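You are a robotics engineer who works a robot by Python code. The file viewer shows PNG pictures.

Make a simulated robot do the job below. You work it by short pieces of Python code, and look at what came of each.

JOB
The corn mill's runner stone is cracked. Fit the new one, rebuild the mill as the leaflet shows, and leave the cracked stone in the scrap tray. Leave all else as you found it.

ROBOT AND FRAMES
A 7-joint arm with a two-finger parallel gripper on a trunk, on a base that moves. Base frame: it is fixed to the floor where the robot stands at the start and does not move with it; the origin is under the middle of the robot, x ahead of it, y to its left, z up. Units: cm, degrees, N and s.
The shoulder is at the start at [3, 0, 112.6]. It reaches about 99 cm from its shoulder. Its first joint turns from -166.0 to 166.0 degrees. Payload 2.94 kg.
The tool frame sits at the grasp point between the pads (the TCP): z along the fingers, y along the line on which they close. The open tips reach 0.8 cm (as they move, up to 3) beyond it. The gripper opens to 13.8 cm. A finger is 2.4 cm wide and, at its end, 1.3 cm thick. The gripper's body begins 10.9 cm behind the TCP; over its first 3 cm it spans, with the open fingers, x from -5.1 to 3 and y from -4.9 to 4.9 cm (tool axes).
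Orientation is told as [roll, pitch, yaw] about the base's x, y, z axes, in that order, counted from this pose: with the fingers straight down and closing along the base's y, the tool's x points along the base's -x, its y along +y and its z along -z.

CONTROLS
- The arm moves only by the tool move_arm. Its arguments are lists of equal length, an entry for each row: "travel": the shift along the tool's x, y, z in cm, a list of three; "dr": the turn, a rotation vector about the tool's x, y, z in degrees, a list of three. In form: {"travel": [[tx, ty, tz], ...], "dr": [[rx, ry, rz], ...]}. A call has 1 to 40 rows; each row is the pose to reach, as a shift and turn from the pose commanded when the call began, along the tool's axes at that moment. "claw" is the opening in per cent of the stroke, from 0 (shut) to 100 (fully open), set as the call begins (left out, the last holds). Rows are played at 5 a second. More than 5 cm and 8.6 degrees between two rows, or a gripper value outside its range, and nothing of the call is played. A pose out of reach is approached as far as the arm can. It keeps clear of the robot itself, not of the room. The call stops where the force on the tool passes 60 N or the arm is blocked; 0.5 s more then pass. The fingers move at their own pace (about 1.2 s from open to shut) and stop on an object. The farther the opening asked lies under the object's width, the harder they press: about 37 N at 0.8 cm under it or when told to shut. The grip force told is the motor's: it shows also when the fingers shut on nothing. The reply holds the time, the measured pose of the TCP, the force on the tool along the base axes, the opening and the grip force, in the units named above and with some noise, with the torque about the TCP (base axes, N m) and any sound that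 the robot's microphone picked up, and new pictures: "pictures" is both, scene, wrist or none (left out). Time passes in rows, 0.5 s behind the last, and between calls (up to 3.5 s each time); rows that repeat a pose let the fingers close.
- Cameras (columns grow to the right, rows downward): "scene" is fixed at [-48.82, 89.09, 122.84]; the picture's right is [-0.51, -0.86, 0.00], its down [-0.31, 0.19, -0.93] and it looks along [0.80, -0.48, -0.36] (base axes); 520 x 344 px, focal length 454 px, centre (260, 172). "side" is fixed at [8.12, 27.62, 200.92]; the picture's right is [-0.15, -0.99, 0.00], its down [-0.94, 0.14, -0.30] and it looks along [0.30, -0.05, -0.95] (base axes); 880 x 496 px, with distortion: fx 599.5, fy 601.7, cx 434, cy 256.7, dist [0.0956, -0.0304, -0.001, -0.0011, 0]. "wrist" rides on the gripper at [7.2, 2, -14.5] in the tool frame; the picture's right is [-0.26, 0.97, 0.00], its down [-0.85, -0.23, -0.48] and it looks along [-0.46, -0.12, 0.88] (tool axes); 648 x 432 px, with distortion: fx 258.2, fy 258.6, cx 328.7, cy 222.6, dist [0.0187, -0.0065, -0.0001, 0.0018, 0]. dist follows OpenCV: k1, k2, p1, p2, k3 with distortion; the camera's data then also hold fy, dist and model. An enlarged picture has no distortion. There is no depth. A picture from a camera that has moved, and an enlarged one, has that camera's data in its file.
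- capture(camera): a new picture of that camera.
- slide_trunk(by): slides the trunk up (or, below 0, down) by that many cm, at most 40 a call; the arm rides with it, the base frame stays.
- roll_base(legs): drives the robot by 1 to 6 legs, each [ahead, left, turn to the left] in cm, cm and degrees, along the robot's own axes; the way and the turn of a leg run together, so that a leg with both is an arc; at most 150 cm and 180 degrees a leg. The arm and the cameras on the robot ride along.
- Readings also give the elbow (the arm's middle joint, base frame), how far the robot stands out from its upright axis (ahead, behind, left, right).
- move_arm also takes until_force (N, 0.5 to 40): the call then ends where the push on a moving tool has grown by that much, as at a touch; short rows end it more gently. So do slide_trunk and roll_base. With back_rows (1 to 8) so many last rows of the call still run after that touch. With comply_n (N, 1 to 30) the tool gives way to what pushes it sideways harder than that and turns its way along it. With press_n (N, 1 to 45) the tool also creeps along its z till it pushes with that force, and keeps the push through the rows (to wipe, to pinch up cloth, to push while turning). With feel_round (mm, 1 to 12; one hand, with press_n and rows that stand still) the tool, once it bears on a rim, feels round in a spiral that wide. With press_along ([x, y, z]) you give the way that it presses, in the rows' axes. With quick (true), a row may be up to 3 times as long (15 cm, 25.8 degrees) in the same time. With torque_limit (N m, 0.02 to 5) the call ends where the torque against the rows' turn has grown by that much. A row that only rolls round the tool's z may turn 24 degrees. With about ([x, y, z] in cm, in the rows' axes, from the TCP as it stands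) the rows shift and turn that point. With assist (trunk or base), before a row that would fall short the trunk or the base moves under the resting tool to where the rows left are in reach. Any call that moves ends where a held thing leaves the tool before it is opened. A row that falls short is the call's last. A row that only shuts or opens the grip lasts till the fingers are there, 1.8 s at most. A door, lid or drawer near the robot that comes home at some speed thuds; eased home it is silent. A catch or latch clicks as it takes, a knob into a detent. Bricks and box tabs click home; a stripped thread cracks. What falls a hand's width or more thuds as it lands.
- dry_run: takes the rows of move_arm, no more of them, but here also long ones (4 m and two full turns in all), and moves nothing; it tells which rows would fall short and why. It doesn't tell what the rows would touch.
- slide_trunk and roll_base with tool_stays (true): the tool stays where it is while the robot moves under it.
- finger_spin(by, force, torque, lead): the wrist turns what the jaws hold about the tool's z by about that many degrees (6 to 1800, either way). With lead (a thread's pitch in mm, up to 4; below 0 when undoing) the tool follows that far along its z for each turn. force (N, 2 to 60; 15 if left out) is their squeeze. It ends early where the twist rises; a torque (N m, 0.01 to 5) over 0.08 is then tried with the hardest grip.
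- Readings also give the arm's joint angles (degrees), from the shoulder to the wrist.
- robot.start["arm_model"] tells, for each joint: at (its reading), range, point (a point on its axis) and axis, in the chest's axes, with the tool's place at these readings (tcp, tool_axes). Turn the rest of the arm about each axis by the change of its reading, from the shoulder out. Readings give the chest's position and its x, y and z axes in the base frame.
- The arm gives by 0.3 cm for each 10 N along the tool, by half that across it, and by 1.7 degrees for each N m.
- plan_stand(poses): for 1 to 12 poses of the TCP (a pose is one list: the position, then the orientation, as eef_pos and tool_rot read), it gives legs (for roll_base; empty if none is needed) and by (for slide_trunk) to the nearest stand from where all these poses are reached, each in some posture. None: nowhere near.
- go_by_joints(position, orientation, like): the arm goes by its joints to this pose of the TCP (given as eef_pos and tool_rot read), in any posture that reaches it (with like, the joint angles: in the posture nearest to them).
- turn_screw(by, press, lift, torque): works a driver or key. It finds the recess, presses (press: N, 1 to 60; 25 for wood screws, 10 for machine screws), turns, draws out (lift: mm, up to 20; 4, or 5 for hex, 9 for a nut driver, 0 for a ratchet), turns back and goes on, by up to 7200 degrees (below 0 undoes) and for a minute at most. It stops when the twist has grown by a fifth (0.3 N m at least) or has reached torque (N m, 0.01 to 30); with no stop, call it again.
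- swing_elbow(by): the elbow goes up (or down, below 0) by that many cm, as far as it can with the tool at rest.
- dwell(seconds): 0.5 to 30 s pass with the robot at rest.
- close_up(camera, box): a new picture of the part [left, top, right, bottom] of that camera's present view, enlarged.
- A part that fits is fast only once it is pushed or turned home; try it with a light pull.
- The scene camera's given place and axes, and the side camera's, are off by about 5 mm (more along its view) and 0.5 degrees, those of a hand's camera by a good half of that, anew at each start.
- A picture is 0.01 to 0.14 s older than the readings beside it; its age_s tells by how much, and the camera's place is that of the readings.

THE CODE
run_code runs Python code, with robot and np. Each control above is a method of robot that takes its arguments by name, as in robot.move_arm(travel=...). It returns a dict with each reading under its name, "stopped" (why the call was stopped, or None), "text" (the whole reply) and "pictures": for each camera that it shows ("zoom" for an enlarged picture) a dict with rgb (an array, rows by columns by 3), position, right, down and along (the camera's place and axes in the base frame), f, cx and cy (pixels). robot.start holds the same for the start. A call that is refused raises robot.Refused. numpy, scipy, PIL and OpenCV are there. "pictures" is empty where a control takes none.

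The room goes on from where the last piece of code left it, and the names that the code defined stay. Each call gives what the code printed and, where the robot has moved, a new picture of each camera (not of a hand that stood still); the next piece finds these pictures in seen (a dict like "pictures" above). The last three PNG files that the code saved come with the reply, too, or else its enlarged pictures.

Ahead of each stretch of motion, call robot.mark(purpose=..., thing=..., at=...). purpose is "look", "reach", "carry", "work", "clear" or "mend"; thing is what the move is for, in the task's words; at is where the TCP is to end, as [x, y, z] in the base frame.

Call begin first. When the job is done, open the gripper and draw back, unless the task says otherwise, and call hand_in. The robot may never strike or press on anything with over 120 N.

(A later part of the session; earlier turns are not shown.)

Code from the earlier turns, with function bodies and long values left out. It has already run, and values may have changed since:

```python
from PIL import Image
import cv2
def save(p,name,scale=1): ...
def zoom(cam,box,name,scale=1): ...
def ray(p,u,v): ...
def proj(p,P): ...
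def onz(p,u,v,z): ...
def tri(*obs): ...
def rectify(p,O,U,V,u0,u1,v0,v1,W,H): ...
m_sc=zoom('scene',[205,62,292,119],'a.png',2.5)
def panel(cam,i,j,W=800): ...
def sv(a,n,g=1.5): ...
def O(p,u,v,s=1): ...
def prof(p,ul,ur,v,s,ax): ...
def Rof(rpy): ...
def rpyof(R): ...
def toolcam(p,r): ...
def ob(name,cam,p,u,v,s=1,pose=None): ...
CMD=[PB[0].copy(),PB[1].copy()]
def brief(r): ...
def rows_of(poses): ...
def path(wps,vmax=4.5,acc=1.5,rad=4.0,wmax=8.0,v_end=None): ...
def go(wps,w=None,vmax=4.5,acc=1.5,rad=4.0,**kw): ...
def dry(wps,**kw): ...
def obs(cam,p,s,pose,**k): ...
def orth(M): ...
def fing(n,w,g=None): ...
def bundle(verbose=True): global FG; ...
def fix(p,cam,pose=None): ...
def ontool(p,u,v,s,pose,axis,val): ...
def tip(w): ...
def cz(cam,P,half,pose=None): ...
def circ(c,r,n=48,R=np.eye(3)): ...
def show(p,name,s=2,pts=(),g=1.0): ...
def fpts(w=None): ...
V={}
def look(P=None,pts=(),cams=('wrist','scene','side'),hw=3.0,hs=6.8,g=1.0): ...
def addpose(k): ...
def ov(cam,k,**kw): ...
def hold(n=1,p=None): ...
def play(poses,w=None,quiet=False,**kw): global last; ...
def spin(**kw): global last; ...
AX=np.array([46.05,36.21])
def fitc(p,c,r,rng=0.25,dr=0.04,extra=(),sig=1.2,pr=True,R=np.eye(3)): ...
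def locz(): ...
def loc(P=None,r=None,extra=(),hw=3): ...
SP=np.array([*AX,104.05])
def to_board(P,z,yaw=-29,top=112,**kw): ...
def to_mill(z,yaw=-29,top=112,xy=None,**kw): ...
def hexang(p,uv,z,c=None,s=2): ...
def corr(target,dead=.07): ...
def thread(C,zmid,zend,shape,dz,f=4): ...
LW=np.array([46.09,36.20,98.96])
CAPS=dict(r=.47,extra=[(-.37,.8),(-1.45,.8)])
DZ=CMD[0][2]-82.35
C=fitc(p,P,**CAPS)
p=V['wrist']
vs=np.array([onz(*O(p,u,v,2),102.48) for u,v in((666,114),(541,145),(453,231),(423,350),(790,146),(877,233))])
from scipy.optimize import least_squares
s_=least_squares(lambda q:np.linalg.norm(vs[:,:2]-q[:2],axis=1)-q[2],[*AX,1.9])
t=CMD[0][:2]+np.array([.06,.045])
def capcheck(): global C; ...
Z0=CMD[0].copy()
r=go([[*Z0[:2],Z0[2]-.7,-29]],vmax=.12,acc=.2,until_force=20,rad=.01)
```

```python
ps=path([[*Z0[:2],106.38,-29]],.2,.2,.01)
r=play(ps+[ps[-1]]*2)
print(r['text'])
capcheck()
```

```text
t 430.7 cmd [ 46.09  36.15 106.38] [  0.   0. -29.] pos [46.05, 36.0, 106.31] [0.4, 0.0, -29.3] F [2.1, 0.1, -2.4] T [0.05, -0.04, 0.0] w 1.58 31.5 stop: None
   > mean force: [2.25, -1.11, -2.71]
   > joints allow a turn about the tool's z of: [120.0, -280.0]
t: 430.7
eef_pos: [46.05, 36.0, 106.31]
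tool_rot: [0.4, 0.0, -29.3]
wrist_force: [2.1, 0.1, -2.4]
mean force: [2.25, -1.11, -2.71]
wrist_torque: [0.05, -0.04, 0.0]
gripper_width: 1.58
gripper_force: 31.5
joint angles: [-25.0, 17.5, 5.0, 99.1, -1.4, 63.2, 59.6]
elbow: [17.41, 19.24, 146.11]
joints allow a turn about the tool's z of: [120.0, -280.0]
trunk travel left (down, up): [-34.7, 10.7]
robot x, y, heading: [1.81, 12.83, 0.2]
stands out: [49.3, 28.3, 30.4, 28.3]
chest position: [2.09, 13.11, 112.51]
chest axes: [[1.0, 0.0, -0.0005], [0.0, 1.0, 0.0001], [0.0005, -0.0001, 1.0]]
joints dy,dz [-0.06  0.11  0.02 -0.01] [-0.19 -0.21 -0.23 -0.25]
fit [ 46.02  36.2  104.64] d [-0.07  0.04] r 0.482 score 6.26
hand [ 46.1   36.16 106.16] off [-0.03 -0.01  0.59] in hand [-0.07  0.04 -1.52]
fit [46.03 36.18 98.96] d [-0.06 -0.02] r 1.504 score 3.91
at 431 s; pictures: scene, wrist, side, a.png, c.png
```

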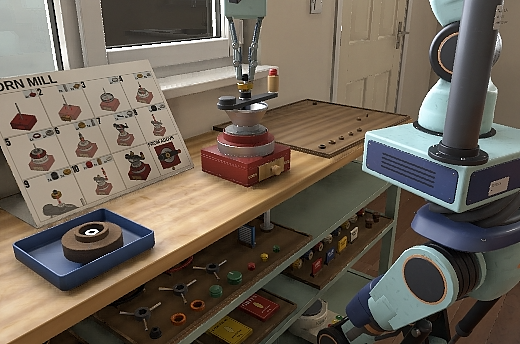

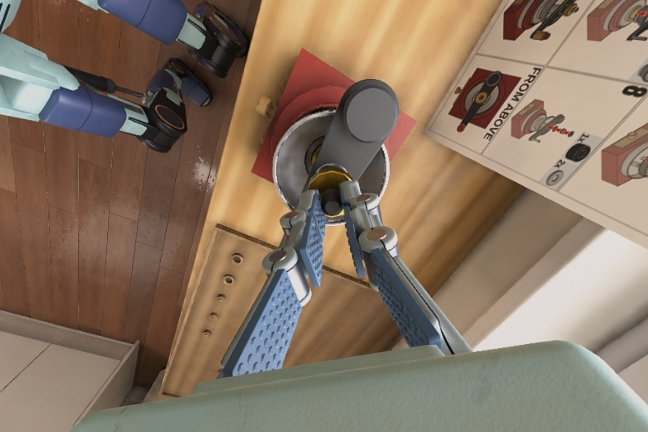

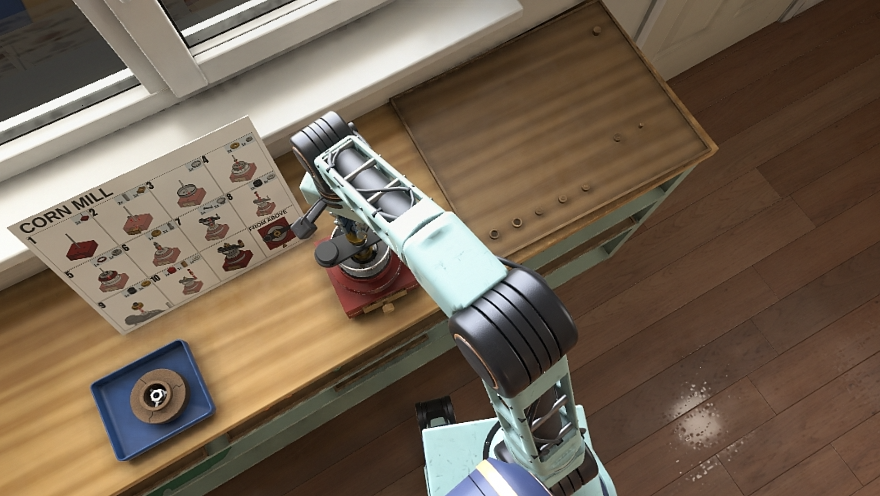

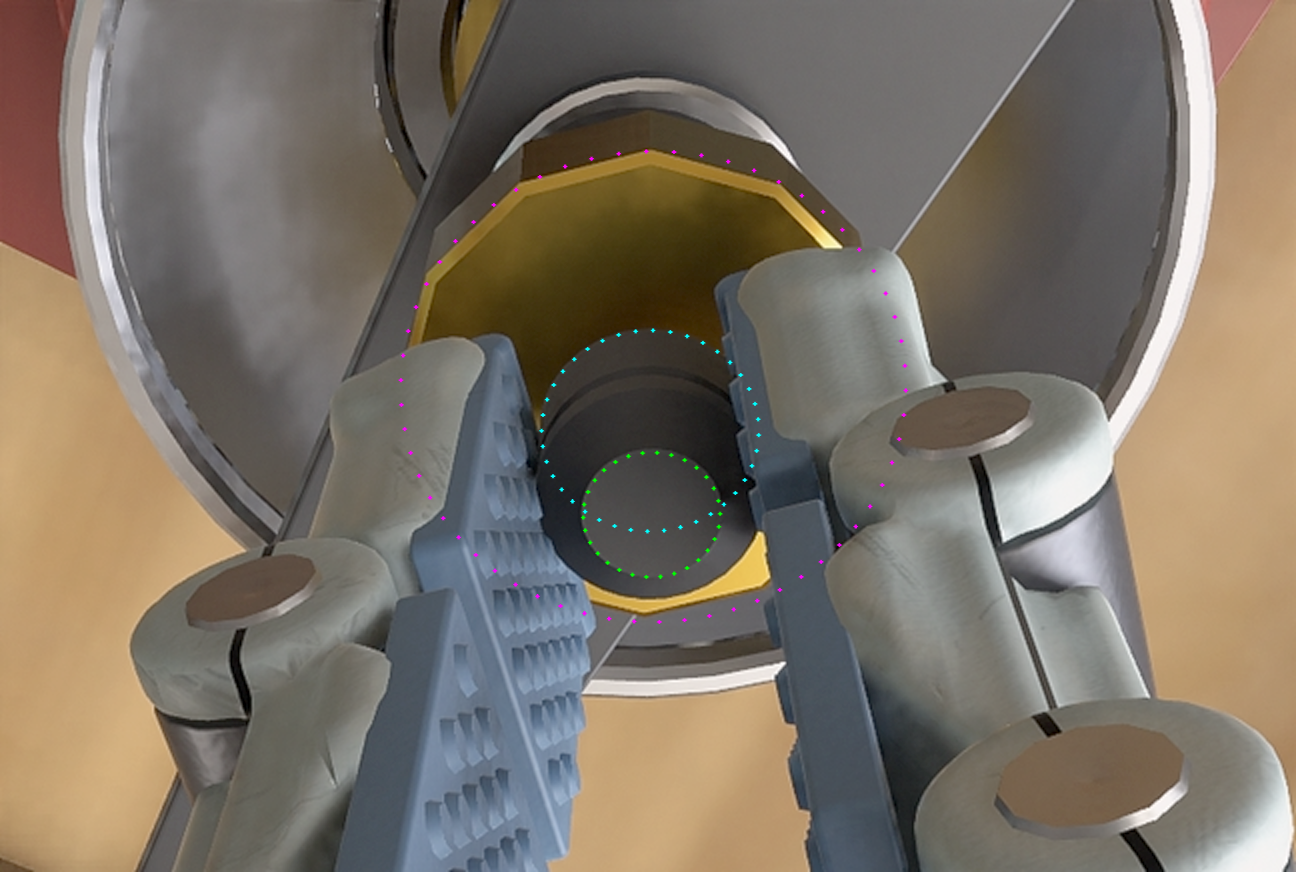

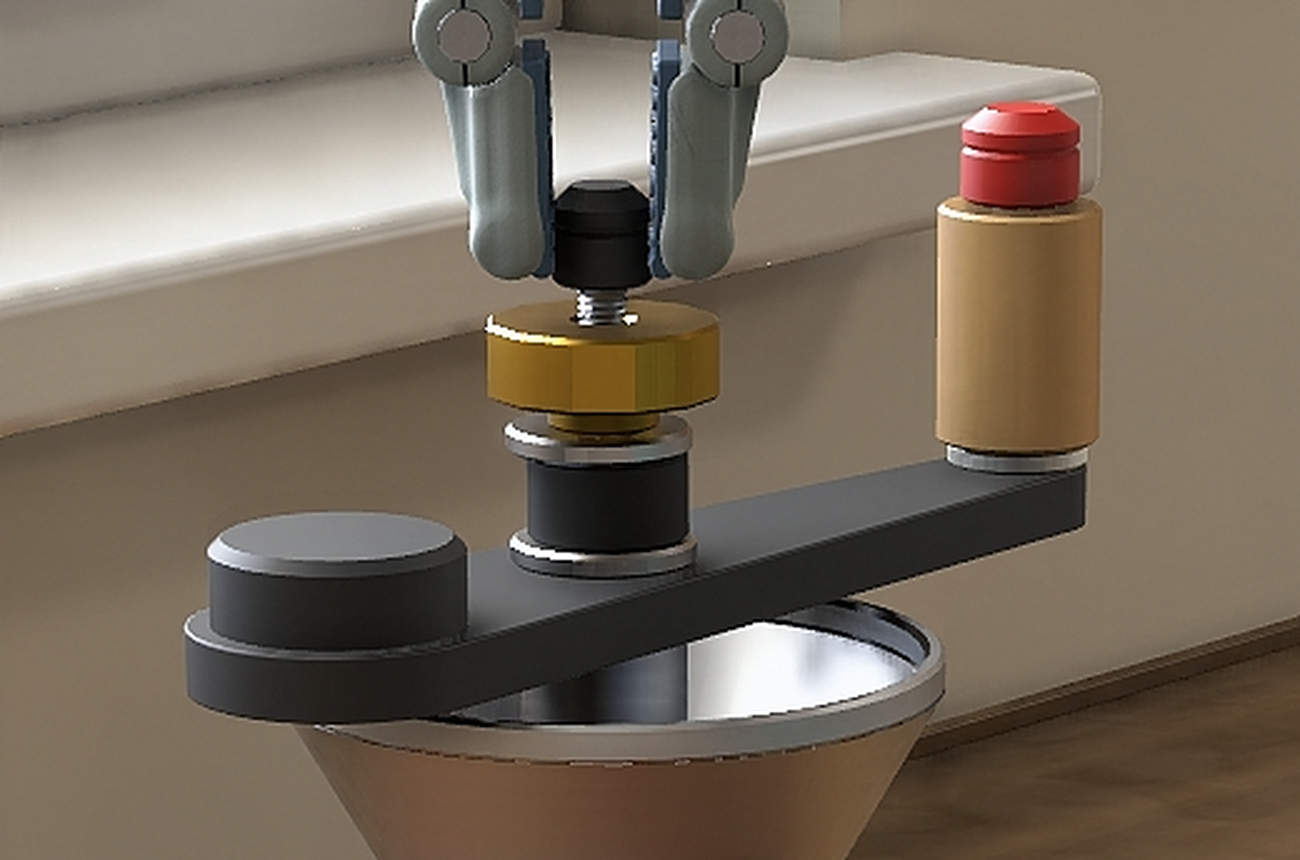

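```python
robot.mark(purpose='clear',thing='black cap',at=[43,28,121])
play(hold(1,CMD[0]-[0,0,.12]),w=4.5)
ps=path([[*CMD[0][:2],114,-29],[43,28,121,-29]],4.0,1.5,4.0)
tr,dr=rows_of(ps);print(robot.dry_run(travel=tr,dr=dr)['text'])
r=play(ps,w=8)
now=zoom('scene',[205,62,292,119],'c.png',2.5)
old=m_sc['rgb'] if isinstance(m_sc,dict) else m_sc
Image.fromarray(cv2.resize(np.hstack([old,now['rgb']]),None,fx=1.6,fy=1.6,interpolation=cv2.INTER_CUBIC)).save('a.png')
zoom('scene',[150,60,350,192],'b.png',2.5)
zoom('side',[70,190,570,472],'c.png',1.5);
```

```text
t 431.5 cmd [ 46.09  36.15 106.26] [  0.   0. -29.] pos [46.02, 36.04, 106.36] [0.4, 0.0, -29.3] F [0.3, -0.7, 0.1] T [-0.01, -0.03, -0.02] w 4.49 0.2 stop: None
   > joints allow a turn about the tool's z of: [120.0, -280.0]
every row is in reach
t 433.6 cmd [ 43.  28. 121.] [  0.   0. -29.] pos [42.95, 28.31, 120.87] [0.2, 0.0, -29.3] F [-0.2, 0.4, 0.2] T [0.02, 0.0, 0.01] w 7.93 0.0 stop: None
   > joints allow a turn about the tool's z of: [120.0, -220.0]
at 434 s; pictures: scene, wrist, side, a.png, b.png, c.png
```

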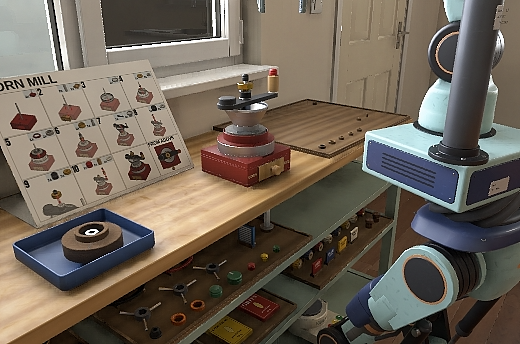

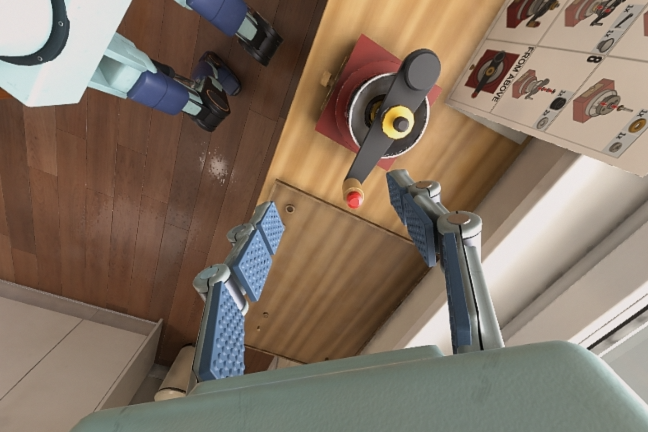

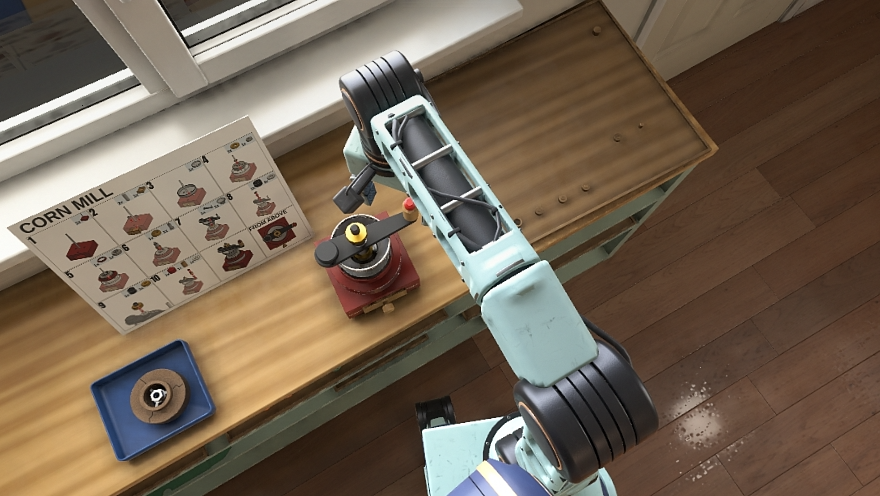

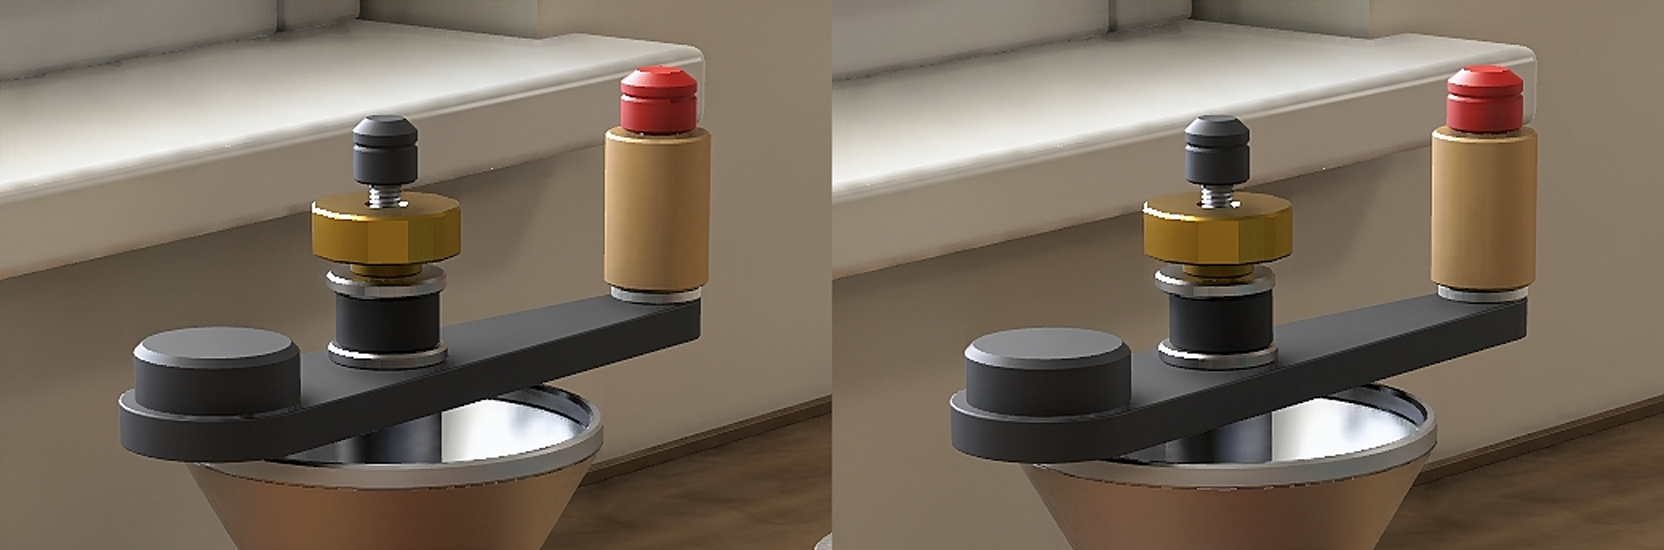

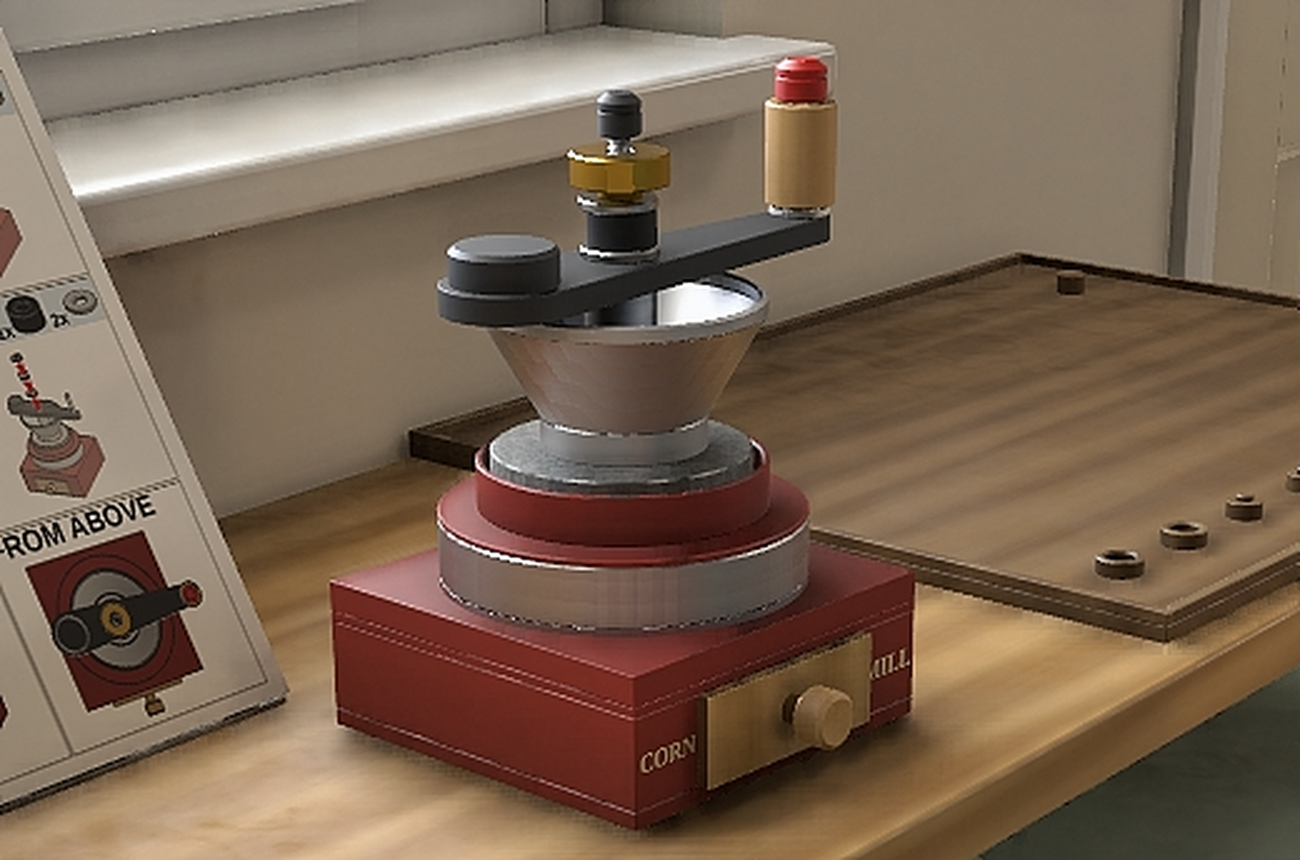

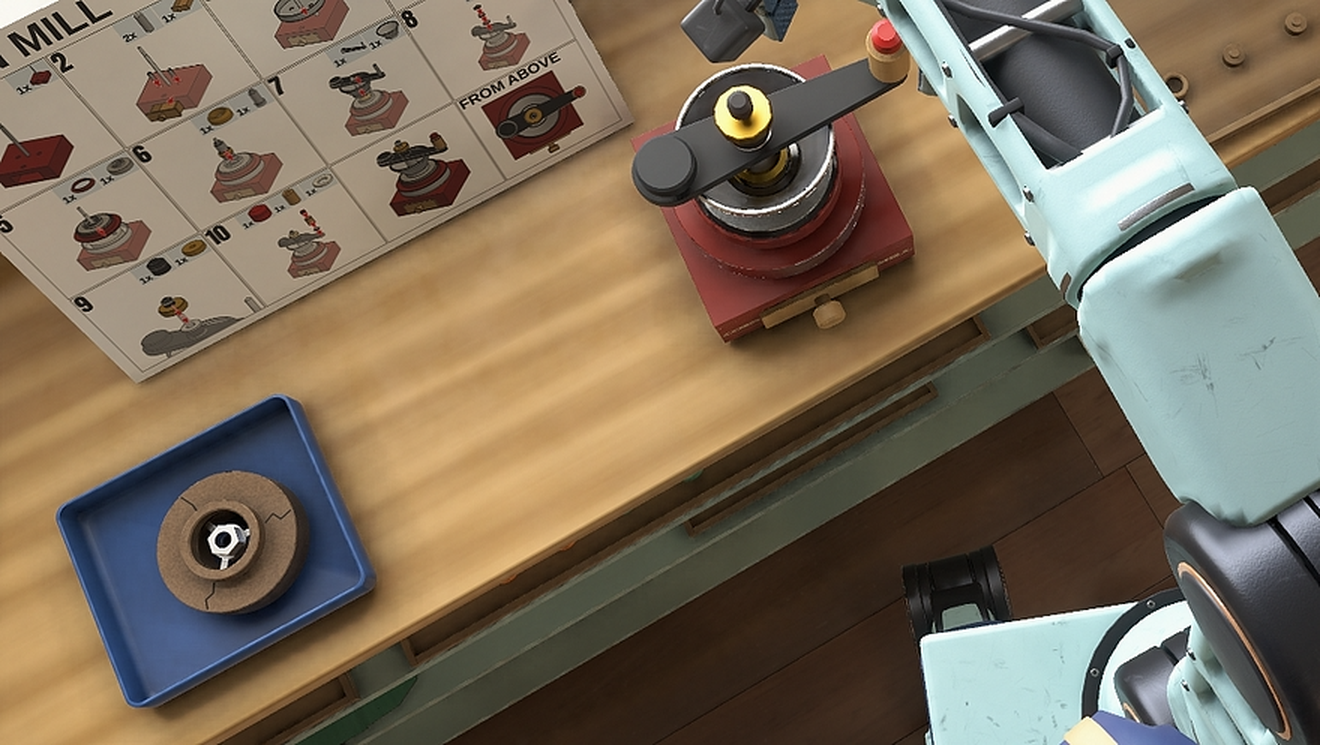

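```python
st=robot.start['pictures']
Image.fromarray(np.vstack([st['side']['rgb'],seen['side']['rgb']])).save('a.png')
Image.fromarray(cv2.resize(np.hstack([st['scene']['rgb'],seen['scene']['rgb']]),None,fx=1.6,fy=1.6,interpolation=cv2.INTER_CUBIC)).save('b.png')
```

```text
at 434 s; pictures: a.png, b.png
```

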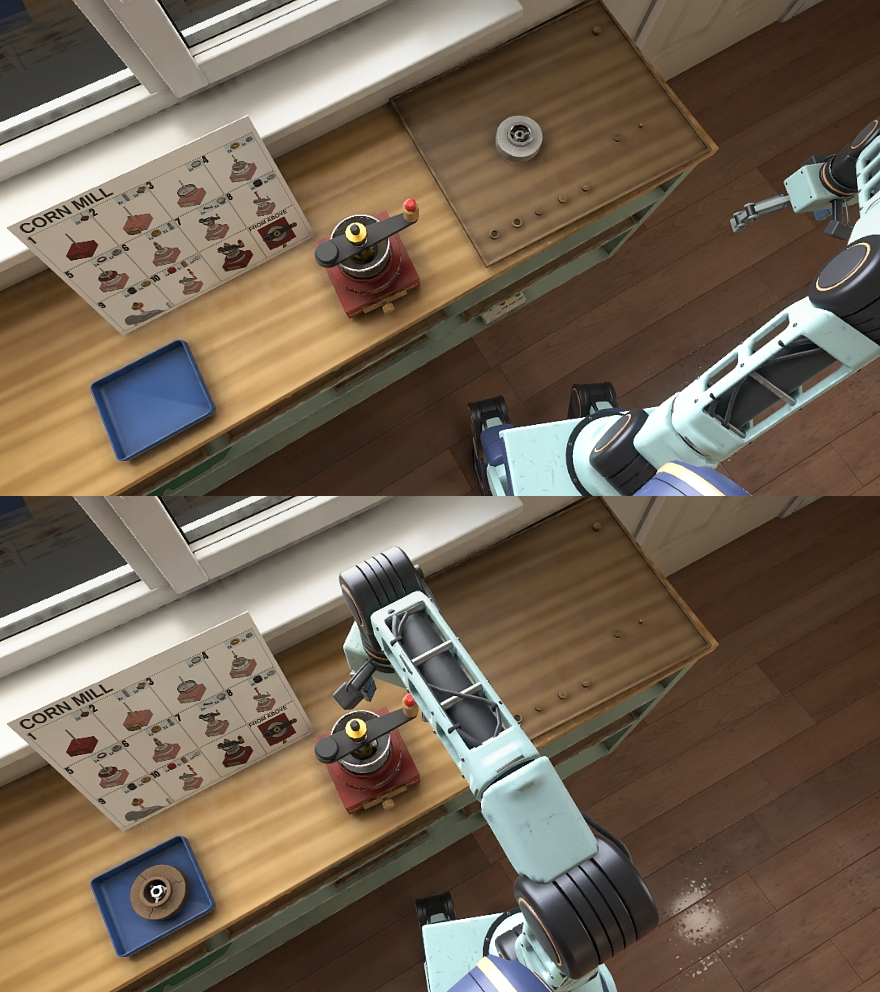

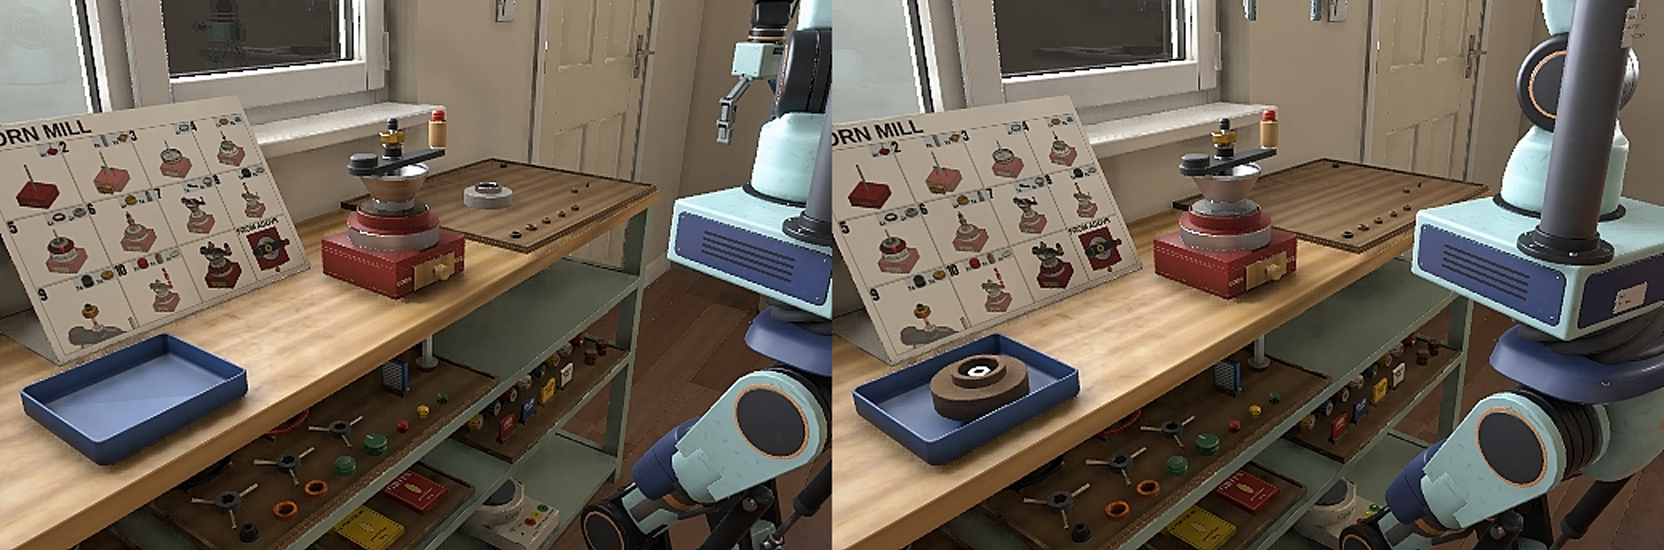

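Request:
hand_in()

```text
Handed in.
```

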